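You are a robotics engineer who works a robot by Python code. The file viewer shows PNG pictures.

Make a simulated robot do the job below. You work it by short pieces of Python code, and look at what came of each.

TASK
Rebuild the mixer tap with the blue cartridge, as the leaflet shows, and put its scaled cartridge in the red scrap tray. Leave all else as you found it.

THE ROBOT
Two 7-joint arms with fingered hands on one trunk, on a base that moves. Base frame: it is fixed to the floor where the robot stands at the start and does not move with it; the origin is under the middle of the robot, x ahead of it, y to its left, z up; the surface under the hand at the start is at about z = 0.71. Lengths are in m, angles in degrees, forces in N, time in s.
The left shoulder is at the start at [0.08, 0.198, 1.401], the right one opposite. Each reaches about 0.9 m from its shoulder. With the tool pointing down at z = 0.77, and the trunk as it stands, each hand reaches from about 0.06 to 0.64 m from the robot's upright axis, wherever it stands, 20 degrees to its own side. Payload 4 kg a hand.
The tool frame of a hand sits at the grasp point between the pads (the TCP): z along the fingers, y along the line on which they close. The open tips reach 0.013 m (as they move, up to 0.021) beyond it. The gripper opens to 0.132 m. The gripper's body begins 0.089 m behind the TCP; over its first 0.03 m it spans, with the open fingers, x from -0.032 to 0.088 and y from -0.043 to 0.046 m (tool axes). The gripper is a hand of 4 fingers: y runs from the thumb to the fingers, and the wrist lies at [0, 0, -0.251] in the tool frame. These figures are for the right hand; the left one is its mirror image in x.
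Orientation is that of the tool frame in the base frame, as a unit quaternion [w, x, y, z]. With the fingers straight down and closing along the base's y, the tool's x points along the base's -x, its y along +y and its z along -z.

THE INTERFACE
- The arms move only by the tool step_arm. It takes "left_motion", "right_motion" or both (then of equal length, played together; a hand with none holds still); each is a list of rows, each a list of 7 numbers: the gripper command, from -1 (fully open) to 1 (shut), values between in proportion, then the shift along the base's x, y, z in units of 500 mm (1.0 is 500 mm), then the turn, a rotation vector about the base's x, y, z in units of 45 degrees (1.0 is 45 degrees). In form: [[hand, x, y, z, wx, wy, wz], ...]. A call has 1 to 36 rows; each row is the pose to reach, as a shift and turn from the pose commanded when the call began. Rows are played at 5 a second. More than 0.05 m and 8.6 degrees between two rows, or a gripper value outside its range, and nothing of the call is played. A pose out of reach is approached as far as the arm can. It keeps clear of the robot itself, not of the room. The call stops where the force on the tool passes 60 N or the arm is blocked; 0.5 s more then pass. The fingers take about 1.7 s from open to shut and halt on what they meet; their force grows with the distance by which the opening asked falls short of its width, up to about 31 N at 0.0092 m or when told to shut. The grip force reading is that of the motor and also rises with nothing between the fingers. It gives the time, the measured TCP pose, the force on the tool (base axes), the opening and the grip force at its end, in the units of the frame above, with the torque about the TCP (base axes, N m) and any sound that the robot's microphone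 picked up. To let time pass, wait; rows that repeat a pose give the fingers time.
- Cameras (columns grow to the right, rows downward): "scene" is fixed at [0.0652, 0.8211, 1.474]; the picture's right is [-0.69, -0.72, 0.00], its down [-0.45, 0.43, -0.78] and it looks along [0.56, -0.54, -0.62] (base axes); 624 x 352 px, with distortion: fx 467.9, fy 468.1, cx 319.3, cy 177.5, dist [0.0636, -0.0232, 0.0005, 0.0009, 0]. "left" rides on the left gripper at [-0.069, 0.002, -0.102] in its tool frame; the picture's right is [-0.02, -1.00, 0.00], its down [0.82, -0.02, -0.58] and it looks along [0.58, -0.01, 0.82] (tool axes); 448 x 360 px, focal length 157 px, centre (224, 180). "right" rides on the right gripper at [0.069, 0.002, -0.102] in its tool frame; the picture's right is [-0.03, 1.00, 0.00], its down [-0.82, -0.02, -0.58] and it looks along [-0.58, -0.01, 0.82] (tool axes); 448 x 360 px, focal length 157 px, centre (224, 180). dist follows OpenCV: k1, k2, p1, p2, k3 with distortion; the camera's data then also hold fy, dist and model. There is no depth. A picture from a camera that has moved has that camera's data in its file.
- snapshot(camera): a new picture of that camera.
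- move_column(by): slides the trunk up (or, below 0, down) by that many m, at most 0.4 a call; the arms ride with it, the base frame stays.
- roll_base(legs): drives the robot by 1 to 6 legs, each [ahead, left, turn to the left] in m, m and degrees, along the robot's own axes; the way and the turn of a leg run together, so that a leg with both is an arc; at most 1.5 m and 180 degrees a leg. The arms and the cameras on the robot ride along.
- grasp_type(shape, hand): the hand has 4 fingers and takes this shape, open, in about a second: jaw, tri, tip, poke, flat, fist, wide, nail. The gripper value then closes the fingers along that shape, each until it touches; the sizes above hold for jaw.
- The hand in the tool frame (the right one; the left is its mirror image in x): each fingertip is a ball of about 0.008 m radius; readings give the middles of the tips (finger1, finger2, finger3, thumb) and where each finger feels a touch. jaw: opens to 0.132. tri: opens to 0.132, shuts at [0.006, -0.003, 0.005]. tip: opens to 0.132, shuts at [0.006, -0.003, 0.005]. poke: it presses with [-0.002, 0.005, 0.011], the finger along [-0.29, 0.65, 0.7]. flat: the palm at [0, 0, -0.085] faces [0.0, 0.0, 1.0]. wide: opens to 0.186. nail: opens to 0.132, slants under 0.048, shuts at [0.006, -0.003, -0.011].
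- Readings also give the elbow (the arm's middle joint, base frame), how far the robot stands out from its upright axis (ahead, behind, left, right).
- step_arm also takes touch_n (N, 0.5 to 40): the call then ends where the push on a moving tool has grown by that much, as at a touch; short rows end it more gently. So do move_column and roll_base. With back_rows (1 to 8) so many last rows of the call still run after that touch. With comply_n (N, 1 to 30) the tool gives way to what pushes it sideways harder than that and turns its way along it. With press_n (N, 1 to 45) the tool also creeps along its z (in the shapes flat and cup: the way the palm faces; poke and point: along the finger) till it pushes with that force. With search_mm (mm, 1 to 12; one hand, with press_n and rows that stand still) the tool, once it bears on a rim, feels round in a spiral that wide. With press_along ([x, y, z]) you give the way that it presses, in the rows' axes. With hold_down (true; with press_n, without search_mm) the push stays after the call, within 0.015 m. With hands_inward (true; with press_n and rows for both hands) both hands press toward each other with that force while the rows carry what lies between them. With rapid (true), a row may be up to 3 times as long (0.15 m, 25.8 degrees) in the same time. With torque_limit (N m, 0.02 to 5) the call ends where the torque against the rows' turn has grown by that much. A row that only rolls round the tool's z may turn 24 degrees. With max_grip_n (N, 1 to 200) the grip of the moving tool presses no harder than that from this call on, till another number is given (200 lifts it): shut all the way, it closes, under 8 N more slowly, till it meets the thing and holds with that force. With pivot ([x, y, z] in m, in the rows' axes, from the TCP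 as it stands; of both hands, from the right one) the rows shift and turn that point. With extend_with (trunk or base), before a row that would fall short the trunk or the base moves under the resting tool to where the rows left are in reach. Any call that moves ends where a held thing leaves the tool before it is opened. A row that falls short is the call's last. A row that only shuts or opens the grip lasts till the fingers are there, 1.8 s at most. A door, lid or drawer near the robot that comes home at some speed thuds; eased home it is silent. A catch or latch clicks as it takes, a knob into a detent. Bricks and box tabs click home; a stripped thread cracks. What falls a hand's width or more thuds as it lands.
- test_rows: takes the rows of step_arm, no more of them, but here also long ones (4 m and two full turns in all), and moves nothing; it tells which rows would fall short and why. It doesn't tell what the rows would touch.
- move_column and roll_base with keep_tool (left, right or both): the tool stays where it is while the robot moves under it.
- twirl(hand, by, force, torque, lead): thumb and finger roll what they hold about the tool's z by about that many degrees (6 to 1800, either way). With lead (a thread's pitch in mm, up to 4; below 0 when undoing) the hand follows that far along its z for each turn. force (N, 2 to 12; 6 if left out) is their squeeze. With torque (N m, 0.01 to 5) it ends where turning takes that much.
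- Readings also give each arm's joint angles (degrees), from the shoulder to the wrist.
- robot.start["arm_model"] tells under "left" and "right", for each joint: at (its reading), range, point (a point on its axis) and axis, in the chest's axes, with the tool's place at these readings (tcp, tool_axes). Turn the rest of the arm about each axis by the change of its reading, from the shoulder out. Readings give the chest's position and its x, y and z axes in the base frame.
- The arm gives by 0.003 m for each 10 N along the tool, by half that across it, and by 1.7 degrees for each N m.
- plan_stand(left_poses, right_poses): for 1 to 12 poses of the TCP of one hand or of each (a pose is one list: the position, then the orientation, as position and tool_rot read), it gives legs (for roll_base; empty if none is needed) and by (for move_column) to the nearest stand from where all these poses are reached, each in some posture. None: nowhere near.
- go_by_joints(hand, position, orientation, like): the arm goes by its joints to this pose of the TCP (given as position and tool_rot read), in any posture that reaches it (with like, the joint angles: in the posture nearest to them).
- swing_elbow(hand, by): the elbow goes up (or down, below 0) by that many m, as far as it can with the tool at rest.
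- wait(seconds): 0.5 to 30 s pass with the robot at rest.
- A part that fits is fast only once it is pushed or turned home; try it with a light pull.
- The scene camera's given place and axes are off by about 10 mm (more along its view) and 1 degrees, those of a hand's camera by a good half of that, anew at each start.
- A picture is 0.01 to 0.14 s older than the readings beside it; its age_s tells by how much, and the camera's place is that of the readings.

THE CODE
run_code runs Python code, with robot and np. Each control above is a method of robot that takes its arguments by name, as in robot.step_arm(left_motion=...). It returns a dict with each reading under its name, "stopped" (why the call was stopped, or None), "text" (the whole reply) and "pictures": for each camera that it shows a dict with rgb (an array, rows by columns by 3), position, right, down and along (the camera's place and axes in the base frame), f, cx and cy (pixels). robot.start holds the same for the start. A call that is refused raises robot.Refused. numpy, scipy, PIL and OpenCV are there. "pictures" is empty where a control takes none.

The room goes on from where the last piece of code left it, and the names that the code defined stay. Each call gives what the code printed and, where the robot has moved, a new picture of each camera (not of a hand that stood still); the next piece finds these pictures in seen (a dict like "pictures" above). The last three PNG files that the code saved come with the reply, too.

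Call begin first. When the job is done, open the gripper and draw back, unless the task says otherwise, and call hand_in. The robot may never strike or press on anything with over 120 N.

Request:
begin()

```text
The code runs in /workdir/runs/start0.
t: 0.0
left_position: [0.381, 0.2556, 0.9407]
left_tool_rot: [0.0, 0.0, 1.0, 0.0]
left_contact_force: [0.5, 0.4, -0.1]
left_wrist_torque: [-0.02, -0.01, 0.01]
left_finger_gap: 0.1321
left_gripper_force: 0.0
left_shape: jaw
left_fingertips: [[-0.0183, 0.0744, 0.0042], [0.0176, 0.0735, 0.0055], [0.017, -0.074, 0.0052], [-0.0177, -0.0741, 0.0044]]
left_joint angles: [11.1, -37.8, 64.1, 81.5, 52.3, -137.8, 131.2]
left_elbow: [0.0837, 0.1973, 1.1346]
right_position: [0.3764, -0.0959, 1.0074]
right_tool_rot: [0.0, 0.0, 1.0, 0.0]
right_contact_force: [0.2, -0.7, 0.3]
right_wrist_torque: [0.0, 0.02, 0.02]
right_finger_gap: 0.1319
right_gripper_force: 0.1
right_shape: jaw
right_fingertips: [[0.0186, 0.0733, 0.0052], [-0.0177, 0.0738, 0.0051], [-0.0184, -0.0742, 0.0045], [0.0184, -0.0738, 0.0054]]
right_joint angles: [-18.9, -37.8, 73.4, 81.4, 109.4, 160.0, 38.4]
right_elbow: [0.1029, -0.1874, 1.154]
trunk travel left (down, up): [-0.811, 0.029]
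robot x, y, heading: [0.0009, -0.0014, -0.2]
stands out: [0.476, 0.275, 0.34, 0.301]
chest position: [0.0016, -0.0002, 1.4008]
chest axes: [[1.0, 0.0, -0.0011], [0.0, 1.0, -0.0003], [0.0011, 0.0003, 1.0]]
at 0 s; pictures: scene, right, left
```

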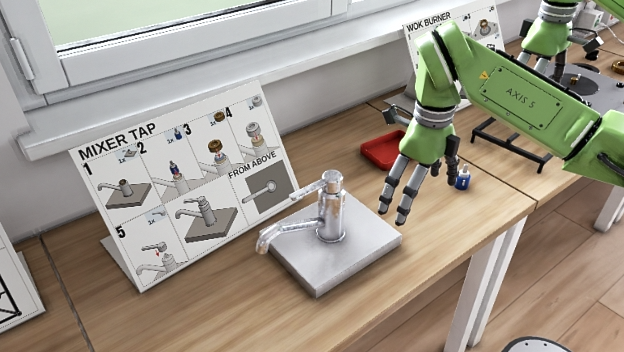

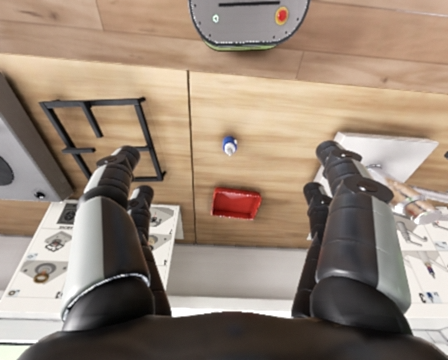

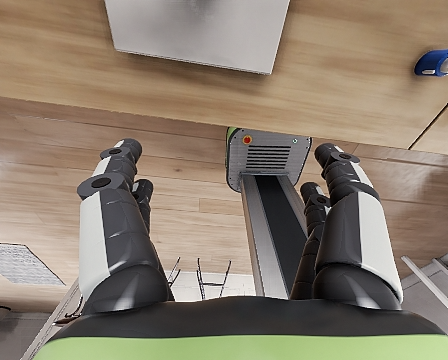

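```python
from PIL import Image
import cv2, json
S=robot.start
print(S.keys())
for k,p in S['pictures'].items():
    print(k,{a:(b if a!='rgb' else b.shape) for a,b in p.items()})
print(S['arm_model'])
im=Image.fromarray(S['pictures']['scene']['rgb'])
im.crop((60,70,310,300)).resize((1250,1150),Image.LANCZOS).save('a.png')
im.crop((240,110,500,310)).resize((1300,1000),Image.LANCZOS).save('b.png')
```

```text
dict_keys(['stopped', 'text', 't', 'left_position', 'left_tool_rot', 'left_contact_force', 'left_wrist_torque', 'left_finger_gap', 'left_gripper_force', 'left_shape', 'left_fingertips', 'left_joint angles', 'left_elbow', 'right_position', 'right_tool_rot', 'right_contact_force', 'right_wrist_torque', 'right_finger_gap', 'right_gripper_force', 'right_shape', 'right_fingertips', 'right_joint angles', 'right_elbow', 'trunk travel left (down, up)', 'robot x, y, heading', 'stands out', 'chest position', 'chest axes', 'pictures', 'arm_model'])
scene {'position': array([0.0652, 0.8211, 1.474 ]), 'right': array([-0.6946, -0.7194,  0.    ]), 'down': array([-0.4497,  0.4341, -0.7806]), 'along': array([ 0.5616, -0.5422, -0.625 ]), 'f': 467.9, 'cx': 319.3, 'cy': 177.5, 'fy': 468.1, 'dist': array([ 0.0636, -0.0232,  0.0005,  0.0009,  0.    ]), 'model': 'radial', 'age_s': 0.081, 'rgb': (352, 624, 3)}
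right {'position': array([ 0.3065, -0.0948,  1.111 ]), 'right': array([2.550e-02, 9.997e-01, 2.000e-04]), 'down': array([ 0.8163, -0.021 ,  0.5773]), 'along': array([ 0.5771, -0.0146, -0.8166]), 'f': 157.3, 'cx': 224.0, 'cy': 180.0, 'age_s': 0.026, 'rgb': (360, 448, 3)}
left {'position': array([0.4498, 0.2588, 1.042 ]), 'right': array([ 0.0253, -0.9997, -0.0012]), 'down': array([-0.8166, -0.0214,  0.5768]), 'along': array([-0.5766, -0.0137, -0.8169]), 'f': 157.3, 'cx': 224.0, 'cy': 180.0, 'age_s': 0.047, 'rgb': (360, 448, 3)}
{'left': {'at': [11.06, -37.76, 64.07, 81.49, 52.31, -137.78, 131.25], 'range': [[-107.0, 107.0], [-66.0, 124.0], [-26.0, 95.0], [2.0, 147.0], [-164.0, 164.0], [-164.0, 164.0], [-172.0, 172.0]], 'point': [[0.0784, 0.1971, 0.1003], [0.0785, 0.1972, 0.0003], [-0.0223, 0.1775, -0.1326], [0.0826, 0.198, -0.2671], [0.1847, 0.2179, -0.2714], [0.3785, 0.2558, -0.2077], [0.3786, 0.2559, -0.2777]], 'axis': [[-0.0011, -0.0003, 1.0], [0.1918, -0.9814, 0.0], [0.1918, -0.9814, 0.0], [0.1918, -0.9814, 0.0], [-0.9341, -0.1825, -0.3068], [-0.572, -0.6513, 0.4987], [-0.0016, -0.0009, 1.0]], 'slides': [False, False, False, False, False, False, False], 'tcp': [0.3789, 0.256, -0.4591], 'tool_axes': [[-1.0, 0.0004, -0.0016], [0.0004, 1.0, 0.0009], [0.0016, 0.0009, -1.0]]}, 'right': {'at': [-18.95, -37.75, 73.4, 81.44, 109.42, 160.03, 38.37], 'range': [[-107.0, 107.0], [-66.0, 124.0], [-26.0, 95.0], [2.0, 147.0], [-164.0, 164.0], [-164.0, 164.0], [-172.0, 172.0]], 'point': [[0.0784, -0.1979, 0.1002], [0.0785, -0.1979, 0.0002], [-0.0186, -0.2312, -0.1327], [0.1018, -0.1899, -0.2481], [0.1995, -0.1564, -0.2356], [0.3741, -0.0964, -0.1409], [0.3742, -0.0964, -0.2109]], 'axis': [[0.0011, 0.0003, -1.0], [0.3247, -0.9458, 0.0001], [0.3247, -0.9458, 0.0001], [0.3247, -0.9458, 0.0001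], [0.8416, 0.289, 0.4563], [0.6799, 0.5378, -0.4985], [0.0018, 0.001, -1.0]], 'slides': [False, False, False, False, False, False, False], 'tcp': [0.3746, -0.0962, -0.3922], 'tool_axes': [[-1.0, 0.0003, -0.0017], [0.0003, 1.0, 0.001], [0.0018, 0.001, -1.0]]}}
at 0 s; pictures: a.png, b.png
```

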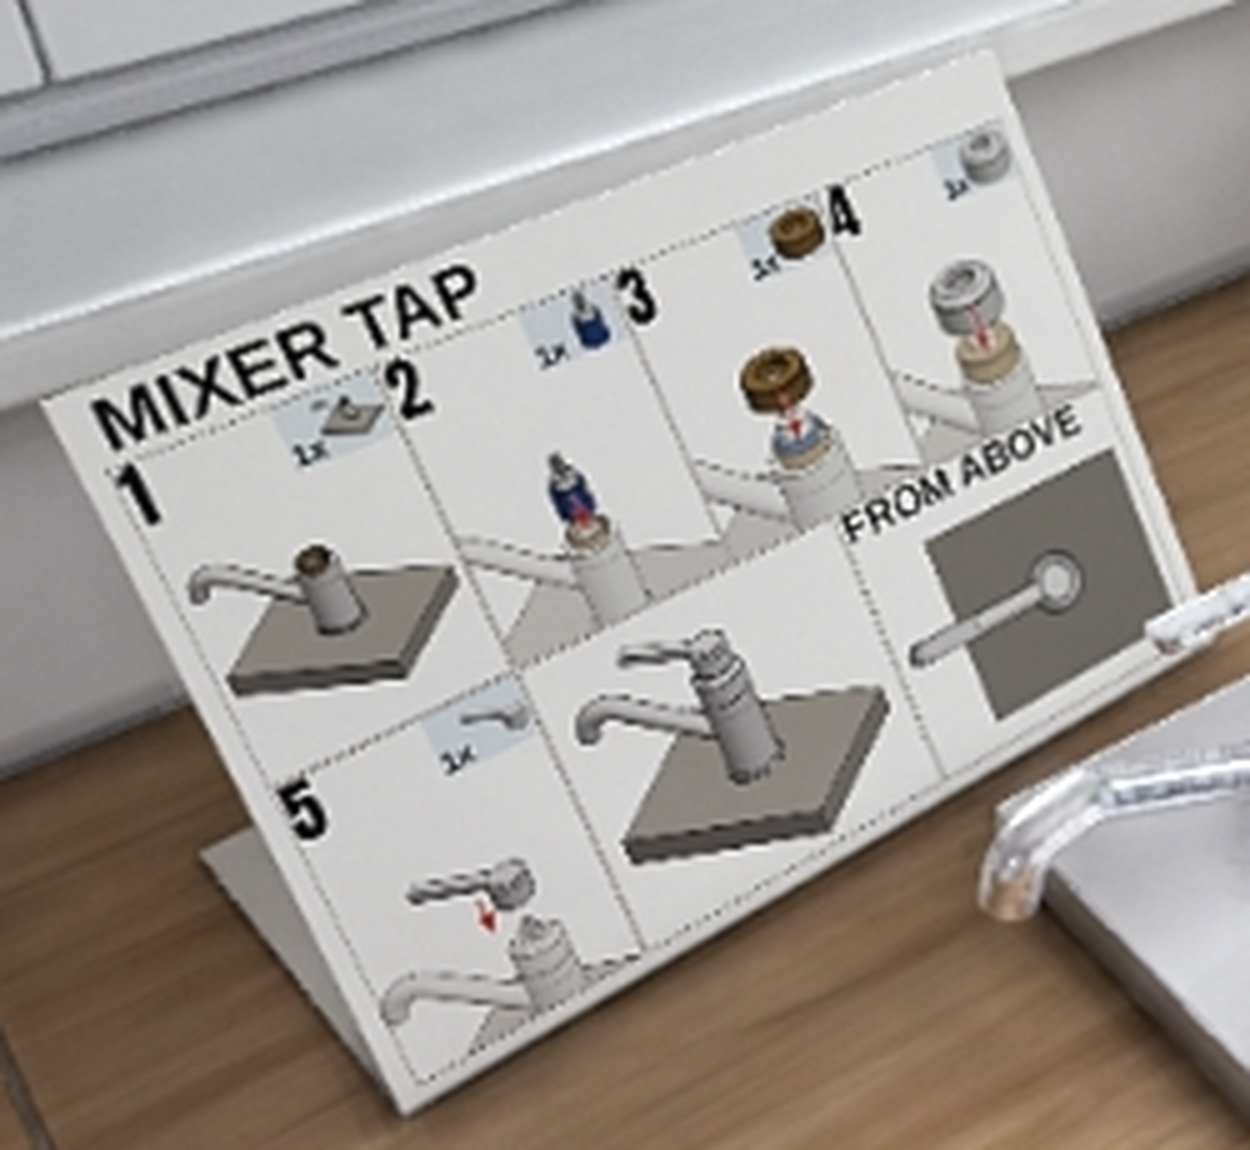

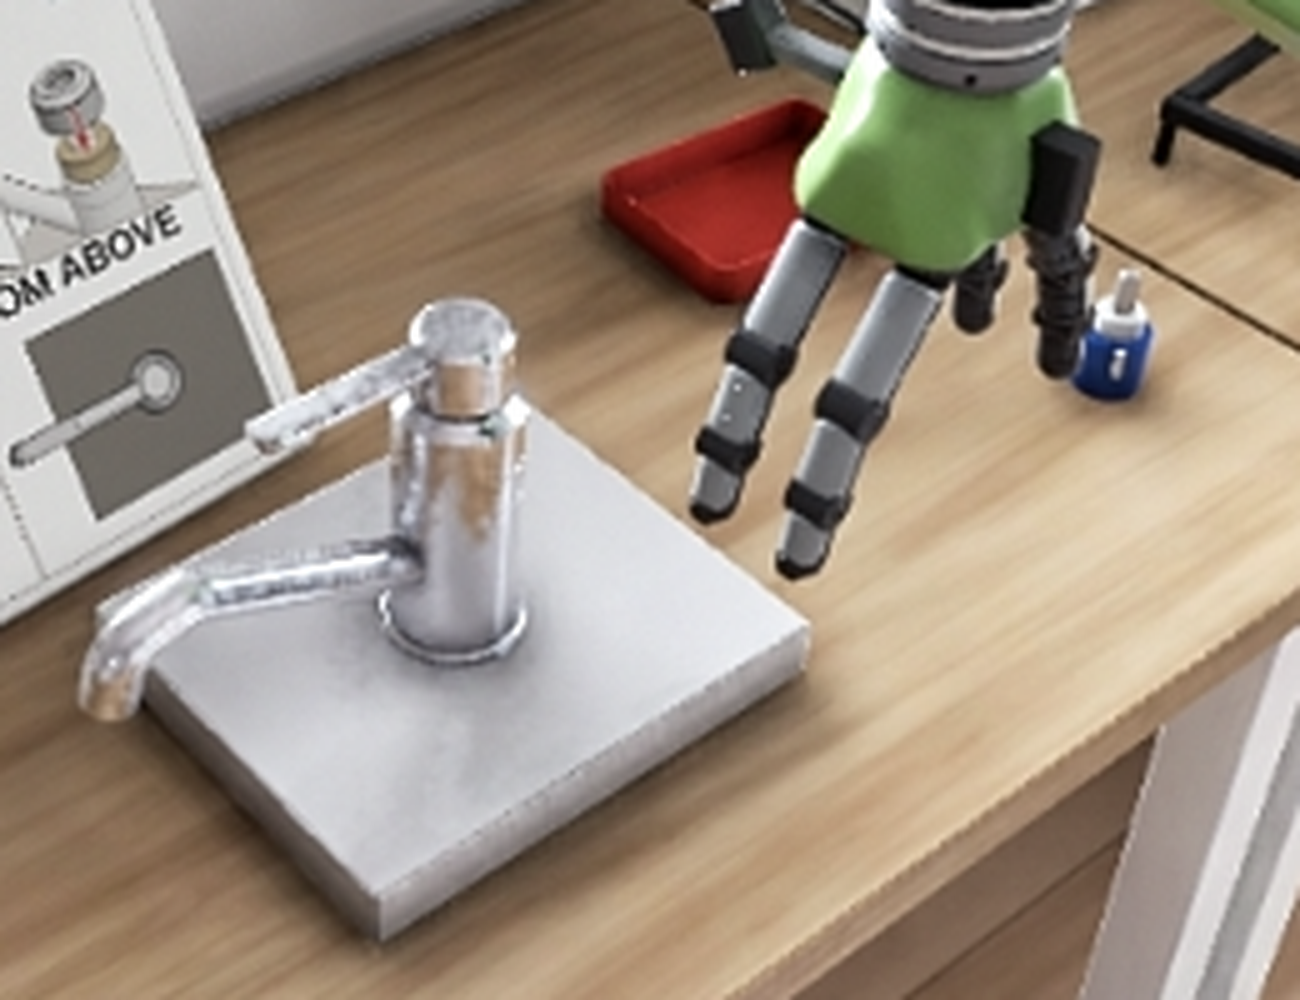

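```python
from scipy.spatial.transform import Rotation as Rot
np.set_printoptions(precision=4,suppress=True)
def ray(p,u,v):
    if 'dist' in p and p.get('dist') is not None:
        K=np.array([[p['f'],0,p['cx']],[0,p.get('fy',p['f']),p['cy']],[0,0,1]])
        x,y=cv2.undistortPoints(np.array([[[u,v]]],float),K,np.array(p['dist'],float))[0,0]
    else:
        x=(u-p['cx'])/p['f'];y=(v-p['cy'])/p['f']
    d=np.array(p['along'])+x*np.array(p['right'])+y*np.array(p['down'])
    return np.array(p['position']),d/np.linalg.norm(d)
def onz(p,u,v,z):
    o,d=ray(p,u,v);return o+d*(z-o[2])/d[2]
def proj(p,X):
    X=np.array(X,float)-p['position']
    x,y,z=X@p['right'],X@p['down'],X@p['along']
    x/=z;y/=z
    if 'dist' in p and p.get('dist') is not None:
        k1,k2,p1,p2,k3=p['dist'];r2=x*x+y*y
        s=1+k1*r2+k2*r2*r2+k3*r2**3
        x,y=x*s+2*p1*x*y+p2*(r2+2*x*x),y*s+p1*(r2+2*y*y)+2*p2*x*y
    return np.array([p['cx']+p['f']*x,p['cy']+p.get('fy',p['f'])*y])
def tri(obs):
    A=np.zeros((3,3));b=np.zeros(3)
    for p,u,v in obs:
        o,d=ray(p,u,v);M=np.eye(3)-np.outer(d,d);A+=M;b+=M@o
    X=np.linalg.solve(A,b)
    return X,[np.round(proj(p,X)-[u,v],1) for p,u,v in obs]
sc=S['pictures']['scene'];r0=S['pictures']['right'];l0=S['pictures']['left']
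print('blue base',tri([(sc,462.5,186),(r0,230,142)]))
print('blue tip',tri([(sc,465.5,164.5),(r0,230,153)]))
print('plate corner near right top',tri([(sc,401.6,234.5),(l0,271.5,73),(r0,338,132)]))
print('plate corner near left top',tri([(sc,316.4,290),(l0,115,50)]))
for n,uv in dict(a=(401.6,234.5),b=(316.4,290),c=(343,188),d=(259.5,231),base=(330.5,234)).items(): print(n,onz(sc,*uv,0.73))
for n,uv in dict(tray=(385,152),l1=(141,293),l2=(302,198),e1=(537,205),e2=(337,352)).items(): print(n,onz(sc,*uv,0.71))
```

```text
blue base (array([ 0.4719, -0.0822,  0.7064]), [array([1.2, 1. ]), array([0.2, 1.5])])
blue tip (array([ 0.4768, -0.0841,  0.7692]), [array([1.9, 1.7]), array([0.2, 2.6])])
plate corner near right top (array([0.4496, 0.184 , 0.7303]), [array([5.3, 3. ]), array([-1.3, -2.5]), array([0., 4.])])
plate corner near left top (array([0.4743, 0.4262, 0.7379]), [array([2.9, 1.5]), array([-3.8, -4.9])])
a [0.4635 0.1847 0.73  ]
b [0.4852 0.4236 0.73  ]
c [0.6631 0.1623 0.73  ]
d [0.6893 0.4034 0.73  ]
base [0.573  0.2965 0.73  ]
tray [ 0.7061 -0.0532  0.71  ]
l1 [0.734  0.6663 0.71  ]
l2 [0.723  0.2455 0.71  ]
e1 [ 0.3124 -0.1447  0.71  ]
e2 [0.3742 0.4793 0.71  ]
at 0 s; pictures: none, as the robot has not moved
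```

```python
def q2R(q): return Rot.from_quat([q[1],q[2],q[3],q[0]])
def R2q(R):
    q=R.as_quat();return [q[3],q[0],q[1],q[2]]
last=S
G={'left':-1.0,'right':-1.0}
def pose(h): return np.array(last[h+'_position']),q2R(last[h+'_tool_rot'])
def rep(r,h,full=False):
    print('t',r['t'],'stop',r['stopped'],'pos',r.get(h+'_position'),'yaw/tilt',np.round(ytilt(q2R(r[h+'_tool_rot'])),1),'F',r.get(h+'_contact_force'),'T',r.get(h+'_wrist_torque'),'gap',r.get(h+'_finger_gap'),'gf',r.get(h+'_gripper_force'))
    std=('t:','left_','right_','trunk','robot x','stands out','chest')
    for l in r['text'].split('\n'):
        if full or (not l.startswith(std)) or ('touch' in l and l.startswith(h)): print('   |',l)
R0=q2R([0,0,1,0])
def down(yaw): return Rot.from_euler('z',yaw,degrees=True)*R0
def ytilt(R):
    M=R.as_matrix();z=M[:,2]
    yaw=np.degrees(np.arctan2(-M[1,0],-M[0,0]))
    return yaw,np.degrees(np.arcsin(z[0])),np.degrees(np.arcsin(z[1]))
def upd(r):
    global last
    last={**last,**r};return r
def rows_to(h,p=None,R=None,g=None,step=0.035,astep=7.5,rv=None,n=None):
    p0,Rc=pose(h)
    d=np.zeros(3) if p is None else np.array(p,float)-p0
    if rv is None: rv=np.zeros(3) if R is None else (R*Rc.inv()).as_rotvec(degrees=True)
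    rv=np.array(rv,float)
    if n is None: n=int(max(1,np.ceil(np.linalg.norm(d)/step),np.ceil(np.linalg.norm(rv)/astep)))
    g=G[h] if g is None else g
    return [[g,*(d*(i+1)/n/0.5),*(rv*(i+1)/n/45)] for i in range(n)]
def play(h,rows,quiet=False,**kw):
    rows=[[float(x) for x in r] for r in rows]
    r=upd(robot.step_arm(**{h+'_motion':rows},**kw));G[h]=rows[-1][0]
    if not quiet: rep(r,h)
    return r
def go(h,p=None,R=None,g=None,step=0.035,astep=7.5,rv=None,n=None,quiet=False,**kw):
    return play(h,rows_to(h,p,R,g,step,astep,rv,n),quiet,**kw)
def rel(h,d=(0,0,0),rv=(0,0,0),**kw):
    return go(h,pose(h)[0]+np.array(d,float),rv=rv,**kw)
def snap(c):
    r=robot.snapshot(camera=c);return r['pictures'][c]
def show(p,name,box=None,s=3,grid=0,marks=None):
    im=p['rgb'];H,W=im.shape[:2]
    if box is None: box=(0,0,W,H)
    x0,y0,x1,y1=[int(b) for b in box]
    x0=max(x0,0);y0=max(y0,0);x1=min(x1,W);y1=min(y1,H)
    a=cv2.resize(np.ascontiguousarray(im[y0:y1,x0:x1]),None,fx=s,fy=s,interpolation=cv2.INTER_CUBIC)
    f=lambda u,v:(int(round((u-x0+0.5)*s-0.5)),int(round((v-y0+0.5)*s-0.5)))
    if grid:
        for u in range((x0//grid+1)*grid,x1,grid):
            X=f(u,0)[0];cv2.line(a,(X,0),(X,10),(255,255,0),1);cv2.putText(a,str(u),(X-12,24),0,0.42,(255,0,0),1)
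        for v in range((y0//grid+1)*grid,y1,grid):
            Y=f(0,v)[1];cv2.line(a,(0,Y),(10,Y),(255,255,0),1);cv2.putText(a,str(v),(12,Y+4),0,0.42,(255,0,0),1)
    if marks is not None:
        for u,v in marks: cv2.circle(a,f(u,v),1,(0,255,0),-1)
    Image.fromarray(a).save(name)
for z in (0.86,0.88,0.9,0.92): print(z,onz(sc,332.5,176,z))
rel('left',(0,0,0.11))
rows=rows_to('left',(0.46,0.30,1.05),rv=(0,0,-180))
print(robot.test_rows(left_motion=rows)['text'])
```

```text
0.86 [0.6012 0.2649 0.86  ]
0.88 [0.5838 0.283  0.88  ]
0.9 [0.5663 0.3011 0.9   ]
0.92 [0.5488 0.3193 0.92  ]
t 1.5 stop stopped in row 3 (left hand): the arm was blocked (arm near the robot's body); the commanded pose is now the measured one pos [0.3805, 0.257, 0.9826] yaw/tilt [-0.   0.1  0. ] F [0.4, -0.2, 0.6] T [0.0, -0.01, 0.0] gap 0.1321 gf 0.0
   | left hand out of reach, approached as far as the arm can: row 3 (row 3: the arm would meet the robot's body; short by 0.008 m and 0.0 degrees)
   | left joints allow a turn about the tool's z of: [320.0, 0.0]
   | stops so far: 1
   | stopped in row 3 (left hand): the arm was blocked (arm near the robot's body); the commanded pose is now the measured one
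every row is in reach
left fingertips at the last pose, as now bent (base frame): [[0.441, 0.225, 1.046], [0.477, 0.225, 1.046], [0.477, 0.373, 1.045], [0.441, 0.373, 1.046]]
at 2 s; pictures: scene, left
```

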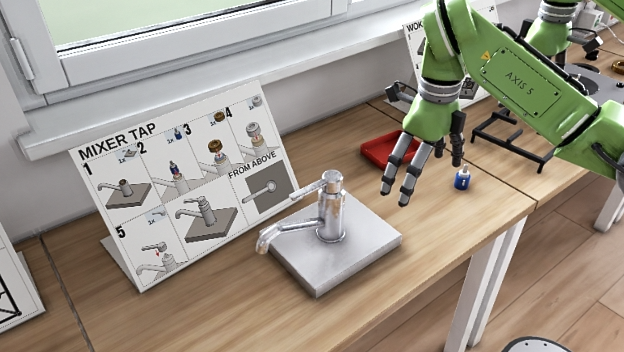

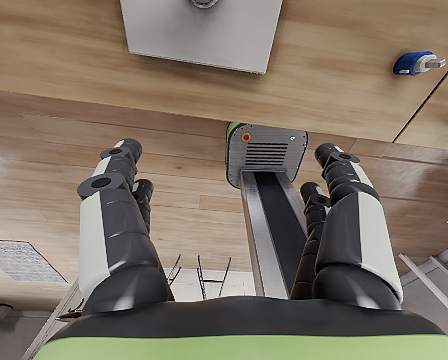

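```python
r=go('left',(0.46,0.30,1.03),rv=(0,0,-180))
print(r['left_joint angles'],r['left_elbow'],r['chest position'])
show(r['pictures']['left'],'a.png',s=3,grid=20)
```

```text
t 7.4 stop None pos [0.4586, 0.2993, 1.0303] yaw/tilt [179.9  -0.5  -0.1] F [0.5, -0.3, -0.3] T [0.0, 0.05, 0.01] gap 0.1321 gf 0.0
   | left joints allow a turn about the tool's z of: [140.0, -220.0]
   | stops so far: 1
[15.1, -18.6, 70.4, 63.2, 66.1, -155.1, -39.0] [0.1763, 0.2247, 1.1837] [0.0016, -0.0003, 1.4205]
Traceback (most recent call last):
  File "code4", line 3, in <module>
    show(r['pictures']['left'],'a.png',s=3,grid=20)
         ~~~~~~~~~~~~~^^^^^^^^
KeyError: 'left'
at 7 s; pictures: scene, left
```

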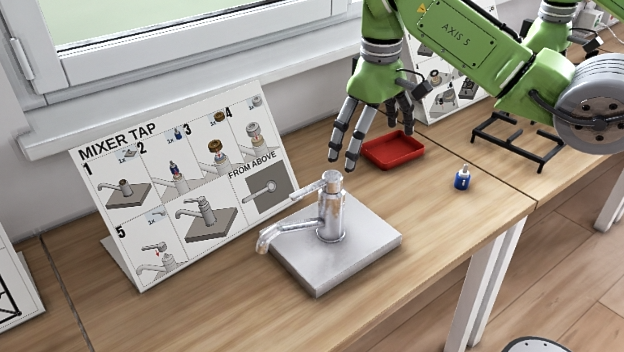

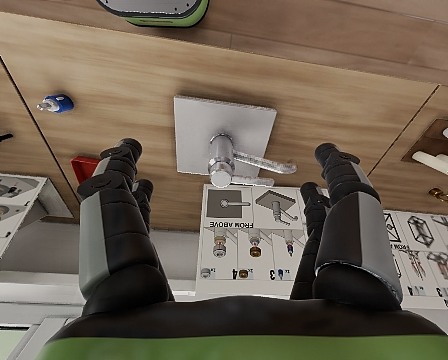

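```python
l1=seen['left'];sc=seen['scene']
show(l1,'a.png',box=(150,80,330,300),s=6,grid=10)
show(sc,'b.png',box=(240,150,420,310),s=7,grid=10)
print(l1['position'])
```

```text
[0.3917 0.2985 1.1322]
at 7 s; pictures: a.png, b.png
```

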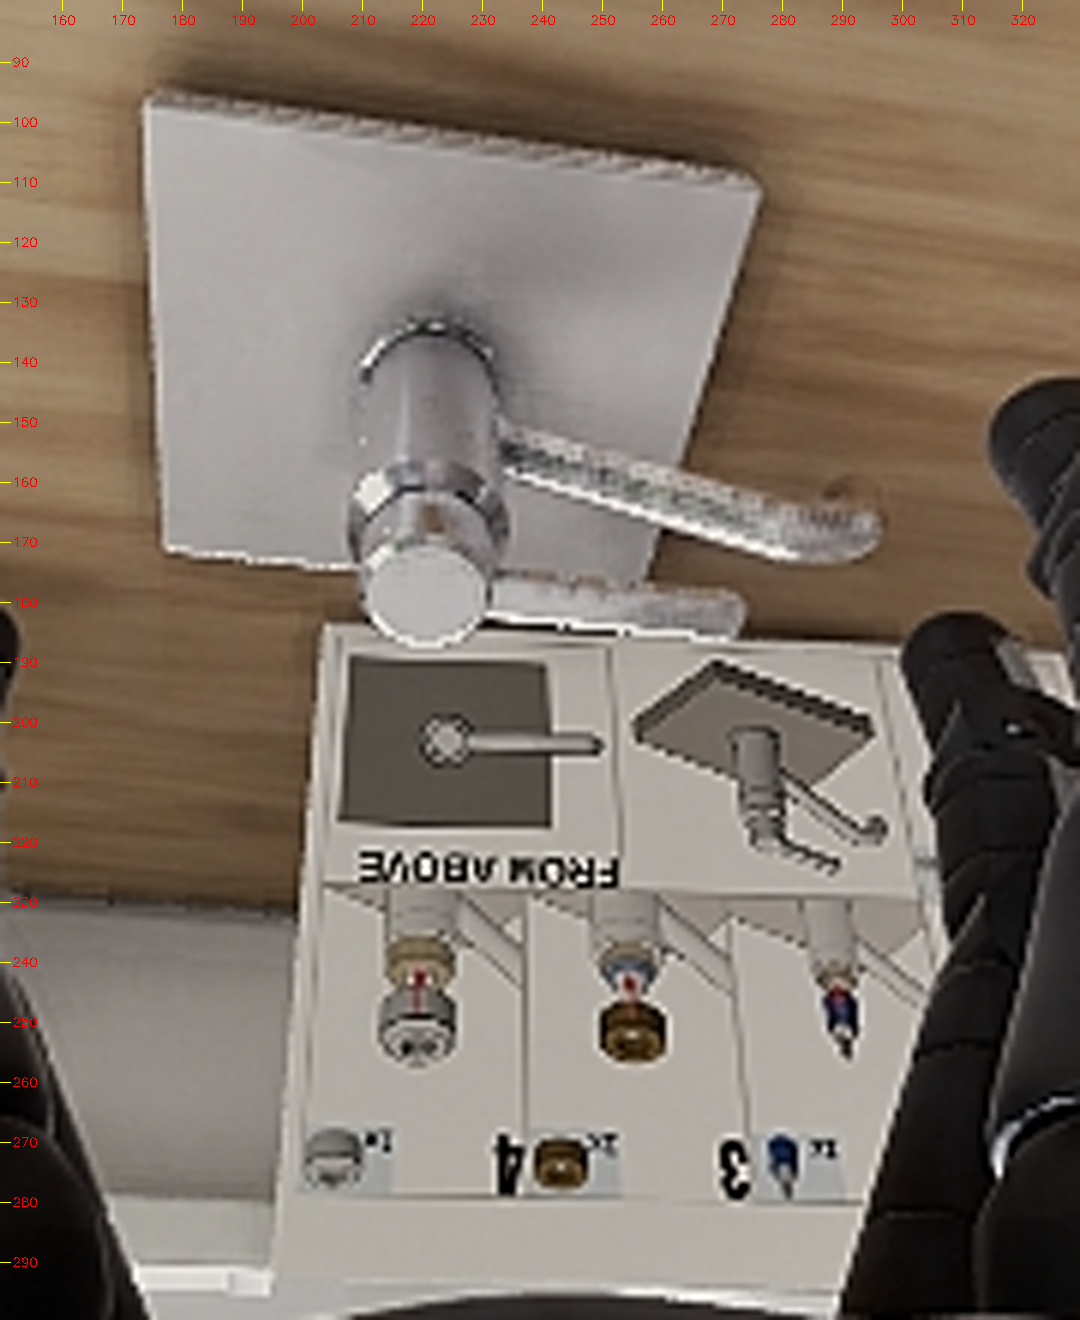

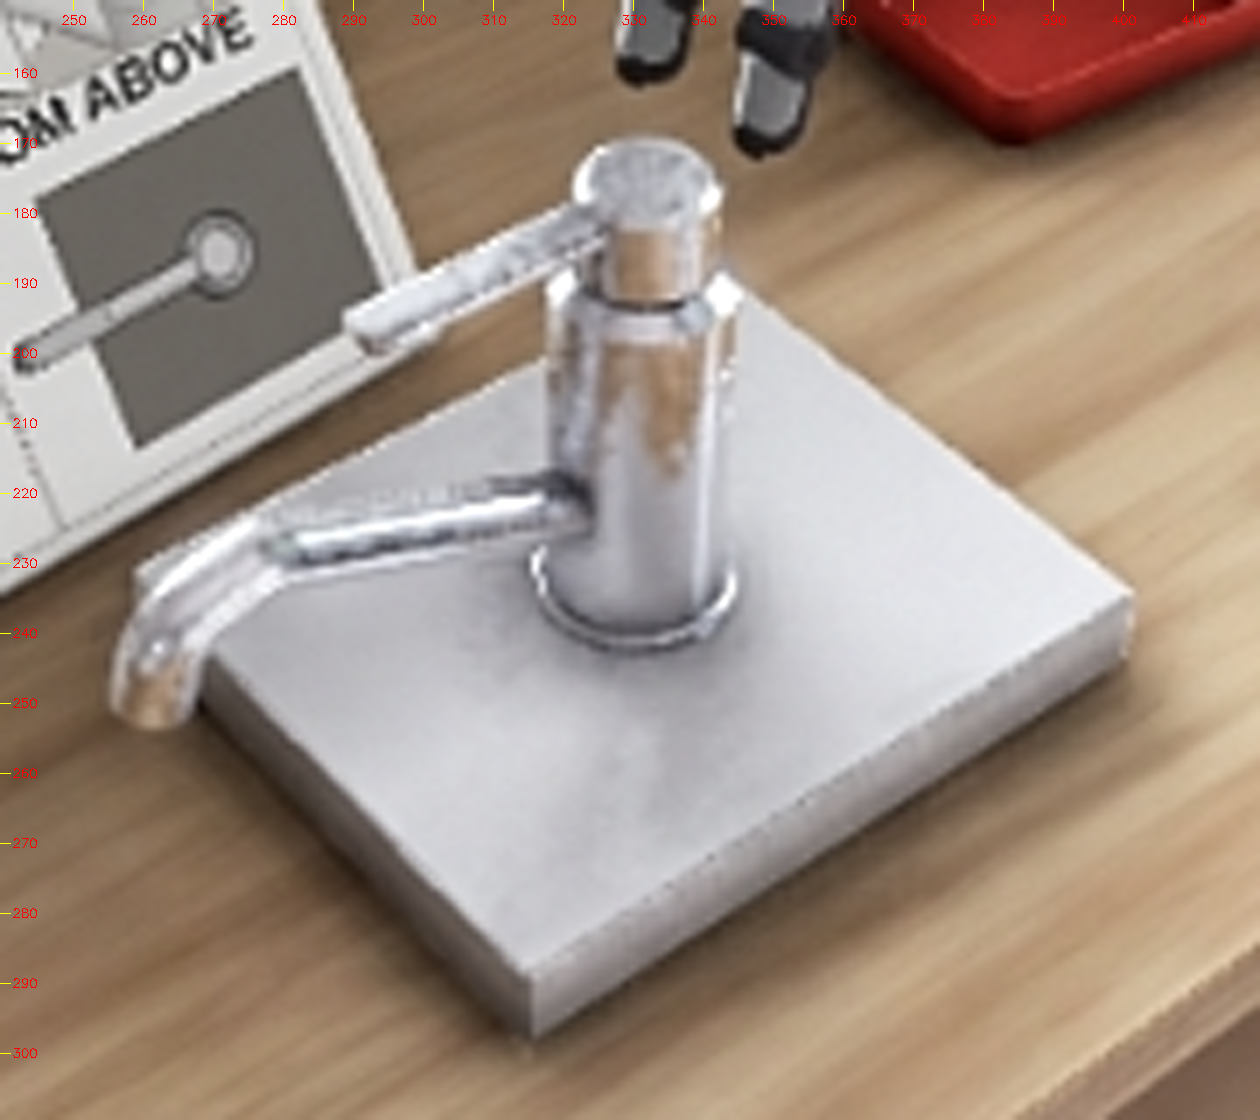

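```python
print('hub top',tri([(sc,331.8,175.5),(l1,220.3,178.5)]))
print('lever end',tri([(sc,291,196),(l1,273,183)]))
print('c1',tri([(sc,401.2,234.6),(l1,173.7,97.5),(l0,271.5,73)]))
print('c2',tri([(sc,315.3,289),(l1,276.3,111.5),(l0,115,50)]))
print('c1 hand',tri([(l1,173.7,97.5),(l0,271.5,73)]))
print('c2 hand',tri([(l1,276.3,111.5),(l0,115,50)]))
print('leaf br',tri([(sc,302,197),(l1,203.5,183.5)]))
print('leaf tr',tri([(sc,258.5,79.5),(l1,194.5,295)]))
print('leaf tl',[onz(sc,68.5,150,z) for z in (0.95,0.98)])
def tilt(yaw,t):
    # tool z leaned by t deg toward the camera's look direction (left hand: tool +x)
    return down(yaw)*Rot.from_euler('y',t,degrees=True)
print(tilt(180,20).as_matrix())
print(robot.test_rows(left_motion=rows_to('left',(0.66,0.43,0.99),tilt(180,15)))['text'])
```

```text
hub top (array([0.5646, 0.2966, 0.8923]), [array([2.8, 2.9]), array([0.7, 4.2])])
lever end (array([0.5728, 0.3973, 0.893 ]), [array([2.9, 3.5]), array([0.6, 4.5])])
c1 (array([0.4489, 0.1895, 0.7429]), [array([5. , 0.3]), array([1.1, 3.1]), array([-3., -2.])])
c2 (array([0.4728, 0.4252, 0.7381]), [array([4.9, 2.6]), array([0.7, 2.6]), array([-2.8, -3.6])])
c1 hand (array([0.4464, 0.1782, 0.7129]), [array([-0.6, -0.2]), array([-0.7, -0.2])])
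c2 hand (array([0.4683, 0.4237, 0.7352]), [array([0.1, 0.3]), array([0.5, 0.6])])
leaf br (array([0.7225, 0.2365, 0.6978]), [array([2.9, 3.1]), array([0.5, 3.1])])
leaf tr (array([0.8814, 0.2308, 0.9658]), [array([-0.1,  0.9]), array([-0.4,  0.9])])
leaf tl [array([0.9281, 0.6518, 0.95  ]), array([0.8787, 0.6615, 0.98  ])]
[[ 0.9397 -0.      0.342 ]
 [-0.     -1.     -0.    ]
 [ 0.342   0.     -0.9397]]
every row is in reach
left fingertips at the last pose, as now bent (base frame): [[0.644, 0.356, 0.981], [0.679, 0.356, 0.99], [0.679, 0.504, 0.99], [0.644, 0.504, 0.981]]
at 7 s; pictures: scene
```

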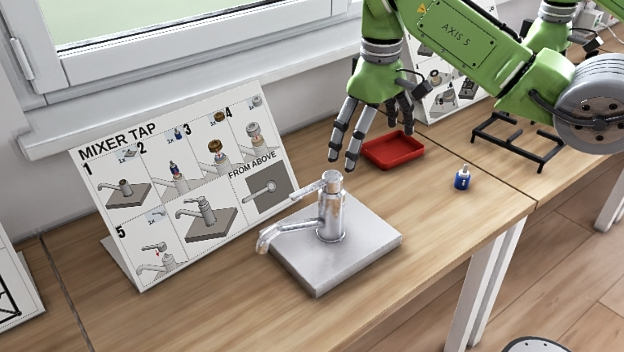

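```python
go('left',(0.62,0.46,1.0),tilt(180,15))
t=robot.test_rows(left_motion=rows_to('left',(0.755,0.47,0.935),tilt(180,25)))['text'];print(t)
if t.startswith('every'):
    go('left',(0.755,0.47,0.935),tilt(180,25))
l2=snap('left')
Image.fromarray(l2['rgb'][::-1,::-1]).resize((448*3,360*3),Image.LANCZOS).save('a.png')
```

```text
t 9.2 stop None pos [0.621, 0.4615, 0.9983] yaw/tilt [179.8  14.7  -0.4] F [0.4, -0.3, -0.3] T [0.0, -0.02, -0.03] gap 0.1321 gf 0.1
   | left joints allow a turn about the tool's z of: [90.0, -260.0]
   | stops so far: 1
left hand would fall short: row 4, 5 (row 4: the arm is stretched; short by 0.009 m and 1.0 degrees; the last pose is in reach with the trunk moved by -0.1 m; with extend_with the robot looks for a place from which the rows are in reach)
left fingertips at the last pose, as now bent (base frame): [[0.741, 0.394, 0.924], [0.773, 0.395, 0.94], [0.772, 0.543, 0.941], [0.74, 0.542, 0.925]]
at 9 s; pictures: scene, left, a.png
```

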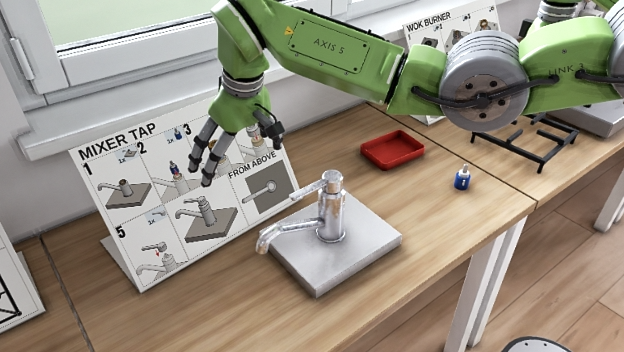

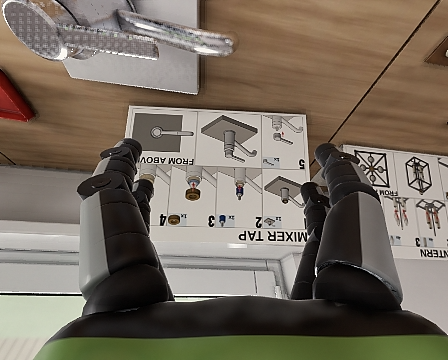

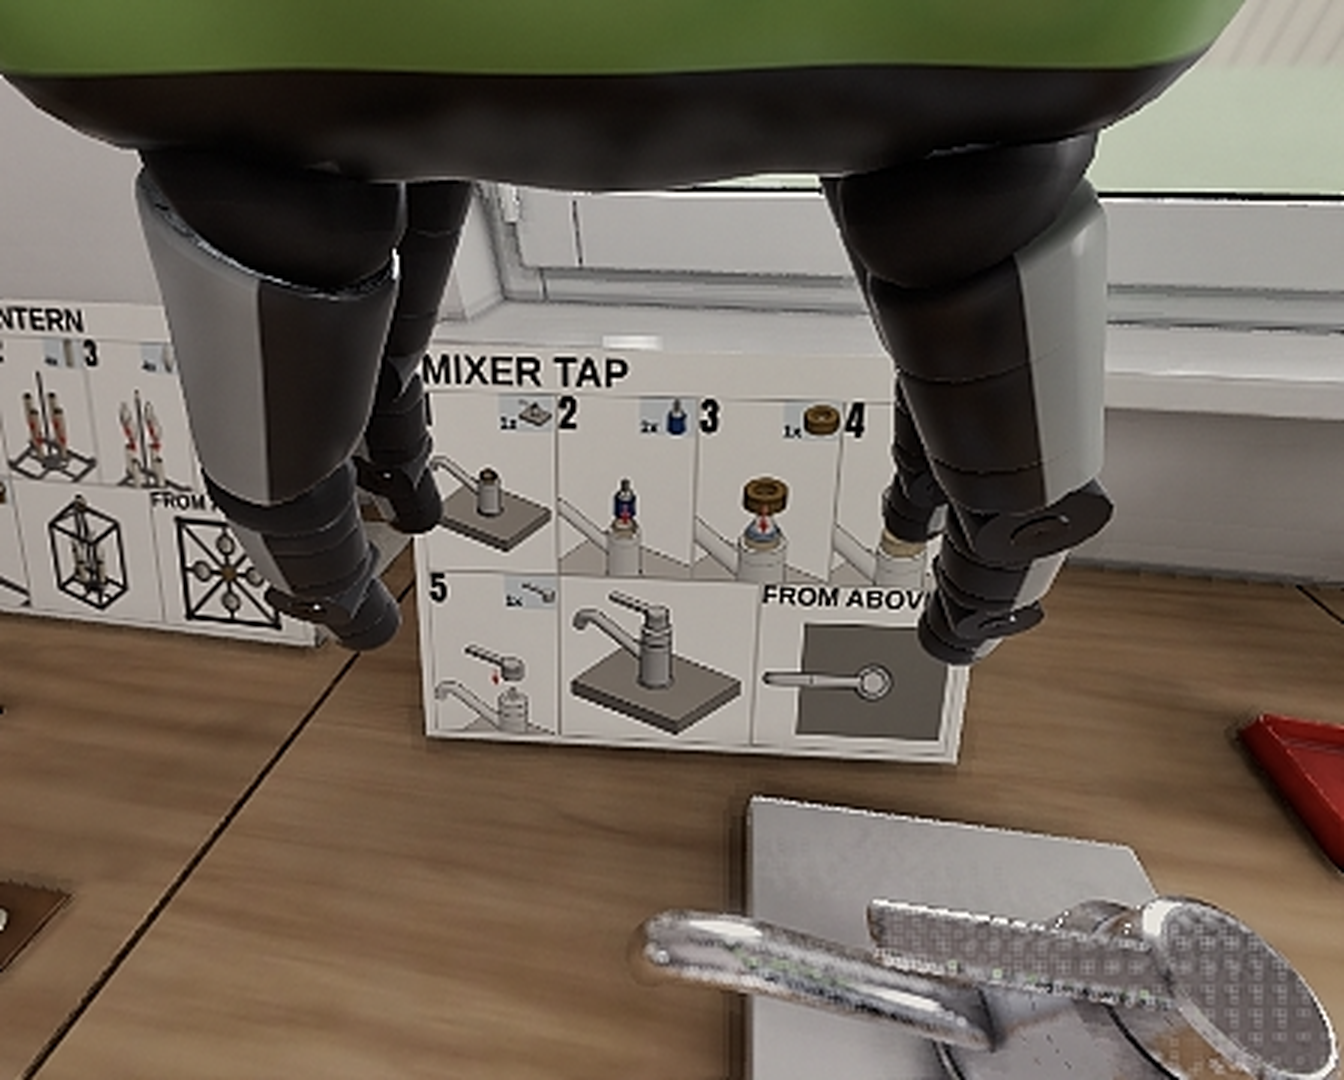

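```python
r=upd(robot.move_column(by=-0.1,keep_tool='left'));rep(r,'left');print(r['right_position'],r['left_elbow'],r['right_elbow'])
t=robot.test_rows(left_motion=rows_to('left',(0.765,0.48,0.925),tilt(180,25)))['text'];print(t)
if t.startswith('every'):
    go('left',(0.765,0.48,0.925),tilt(180,25))
l3=snap('left')
Image.fromarray(l3['rgb'][::-1,::-1]).resize((448*3,360*3),Image.LANCZOS).save('a.png')
```

```text
t 11.4 stop None pos [0.6204, 0.4607, 0.9999] yaw/tilt [179.9  14.9  -0. ] F [0.2, -0.2, -0.2] T [-0.01, -0.01, -0.01] gap 0.1321 gf 0.1
   | stops so far: 1
[0.3763, -0.0951, 0.909] [0.2965, 0.3176, 1.1448] [0.1032, -0.1909, 1.0531]
left hand would fall short: row 5 (row 5: the arm is stretched; short by 0.024 m and 1.0 degrees; the last pose is in reach with the trunk moved by -0.1 m; with extend_with the robot looks for a place from which the rows are in reach)
left fingertips at the last pose, as now bent (base frame): [[0.751, 0.406, 0.913], [0.784, 0.406, 0.929], [0.783, 0.554, 0.929], [0.751, 0.554, 0.913]]
at 11 s; pictures: scene, right, a.png
```

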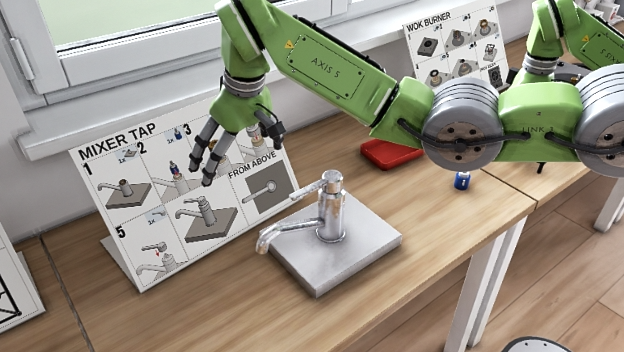

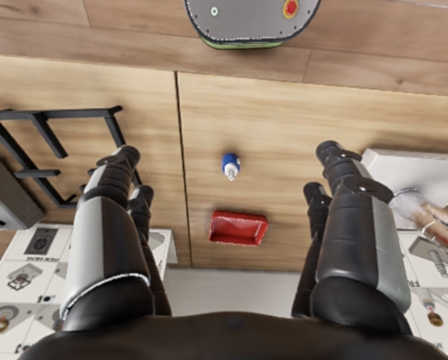

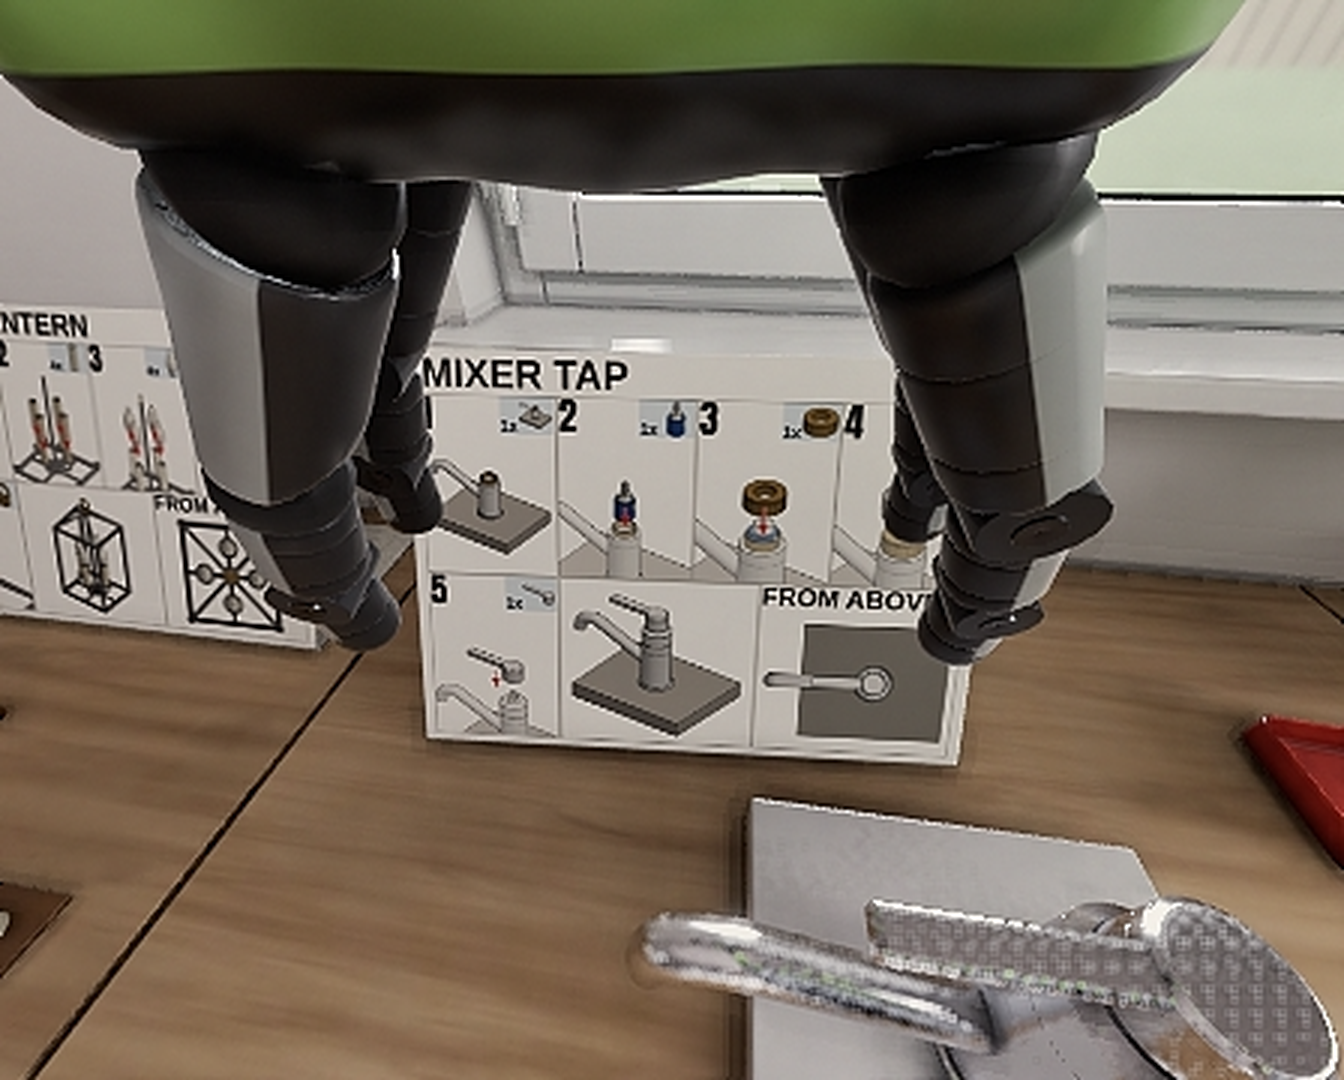

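```python
for P,T in [((0.765,0.48,0.93),32),((0.75,0.47,0.93),28),((0.74,0.47,0.93),25)]:
    t=robot.test_rows(left_motion=rows_to('left',P,tilt(180,T)))['text'];print(P,T,t)
    if t.startswith('every'):
        go('left',P,tilt(180,T));break
l3=snap('left')
Image.fromarray(l3['rgb'][::-1,::-1]).crop((90,60,360,340)).resize((270*5,280*5),Image.LANCZOS).save('a.png')
```

```text
(0.765, 0.48, 0.93) 32 every row is in reach
left fingertips at the last pose, as now bent (base frame): [[0.753, 0.406, 0.917], [0.783, 0.406, 0.936], [0.783, 0.554, 0.936], [0.752, 0.554, 0.917]]
t 13.7 stop None pos [0.7657, 0.4792, 0.9284] yaw/tilt [-179.6   32.    -0. ] F [0.2, -0.3, -0.8] T [-0.01, 0.03, -0.02] gap 0.1321 gf 0.0
   | left joints allow a turn about the tool's z of: [60.0, -280.0]
   | stops so far: 1
at 14 s; pictures: scene, left, a.png
```

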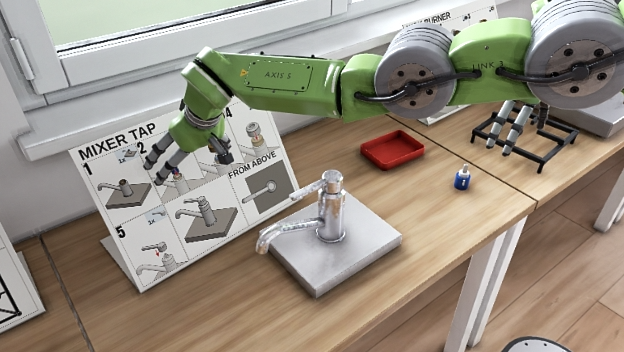

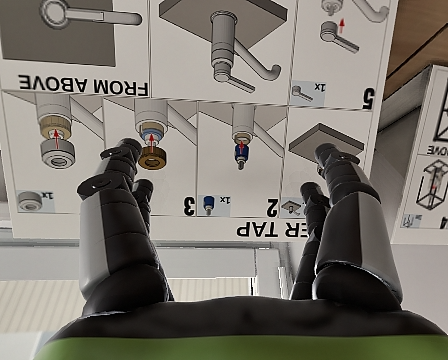

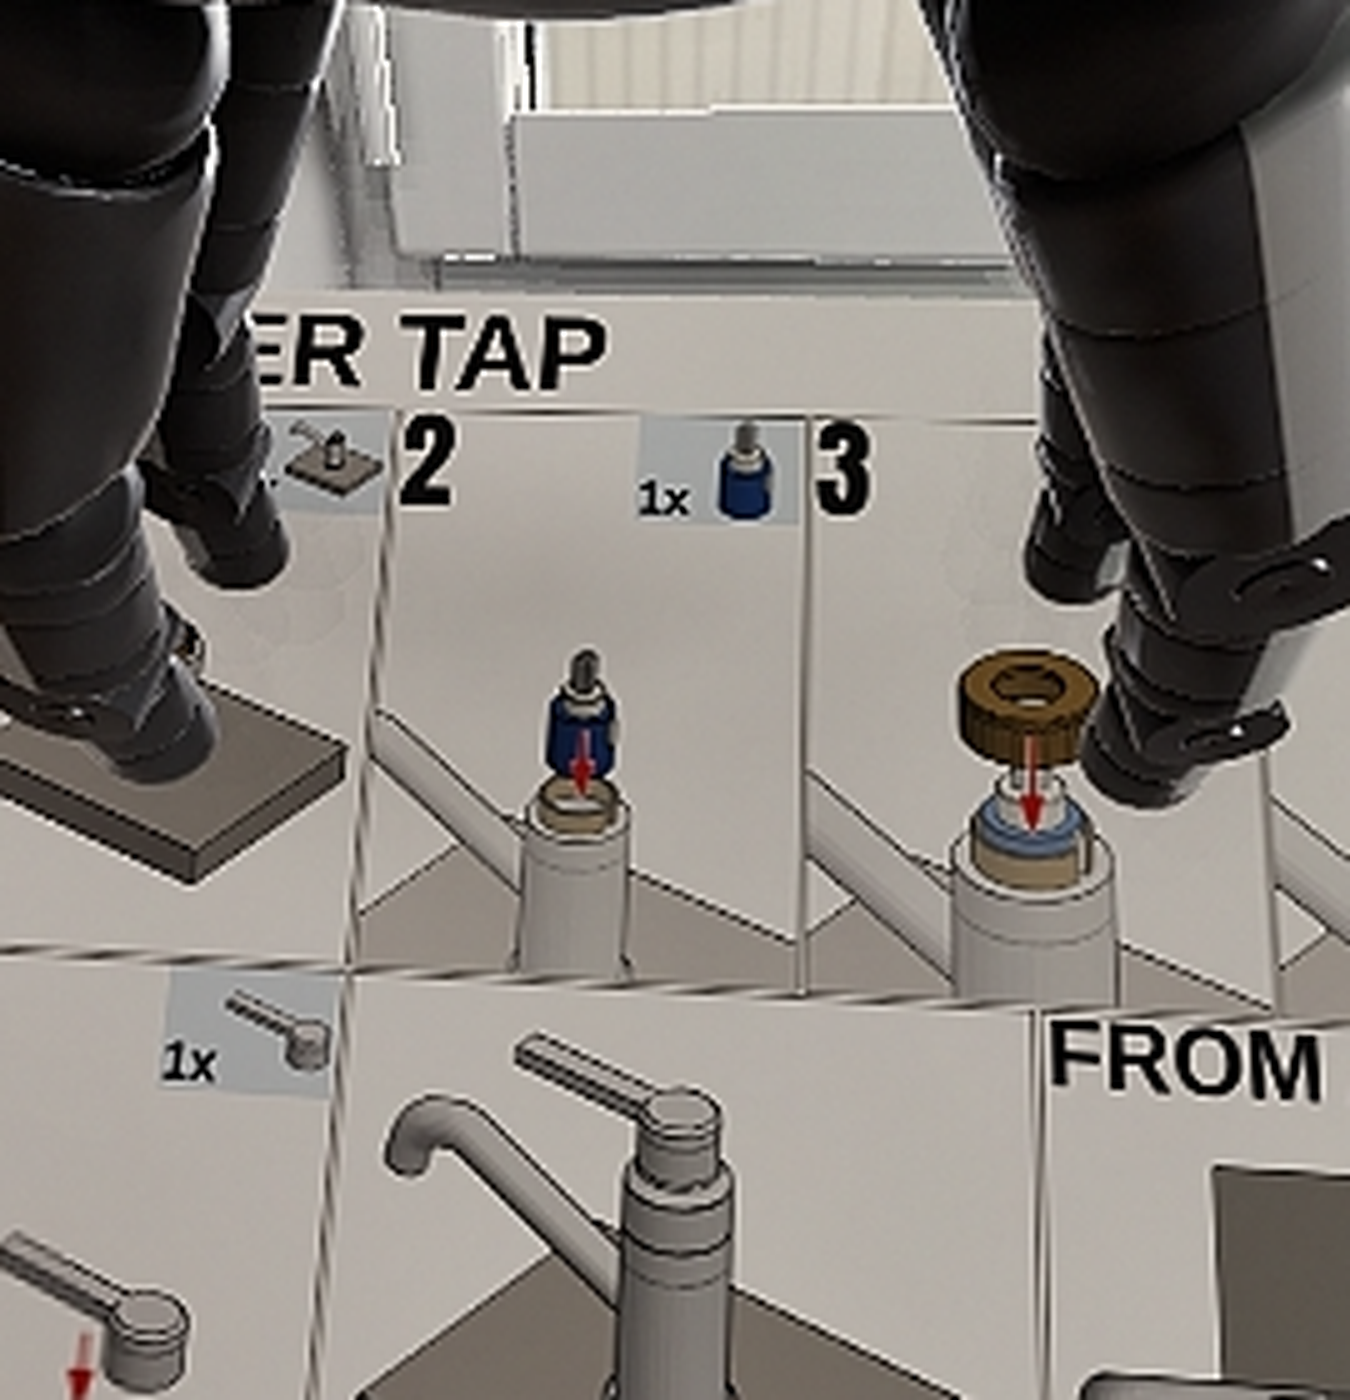

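```python
im=Image.fromarray(l3['rgb'][::-1,::-1])
im.crop((170,170,330,270)).resize((1440,900),Image.BICUBIC).save('a.png')
im.crop((330,130,448,280)).resize((118*8,1200),Image.BICUBIC).save('b.png')
im.crop((40,250,448,360)).resize((408*4,440),Image.BICUBIC).save('c.png')
```

```text
at 14 s; pictures: a.png, b.png, c.png
```

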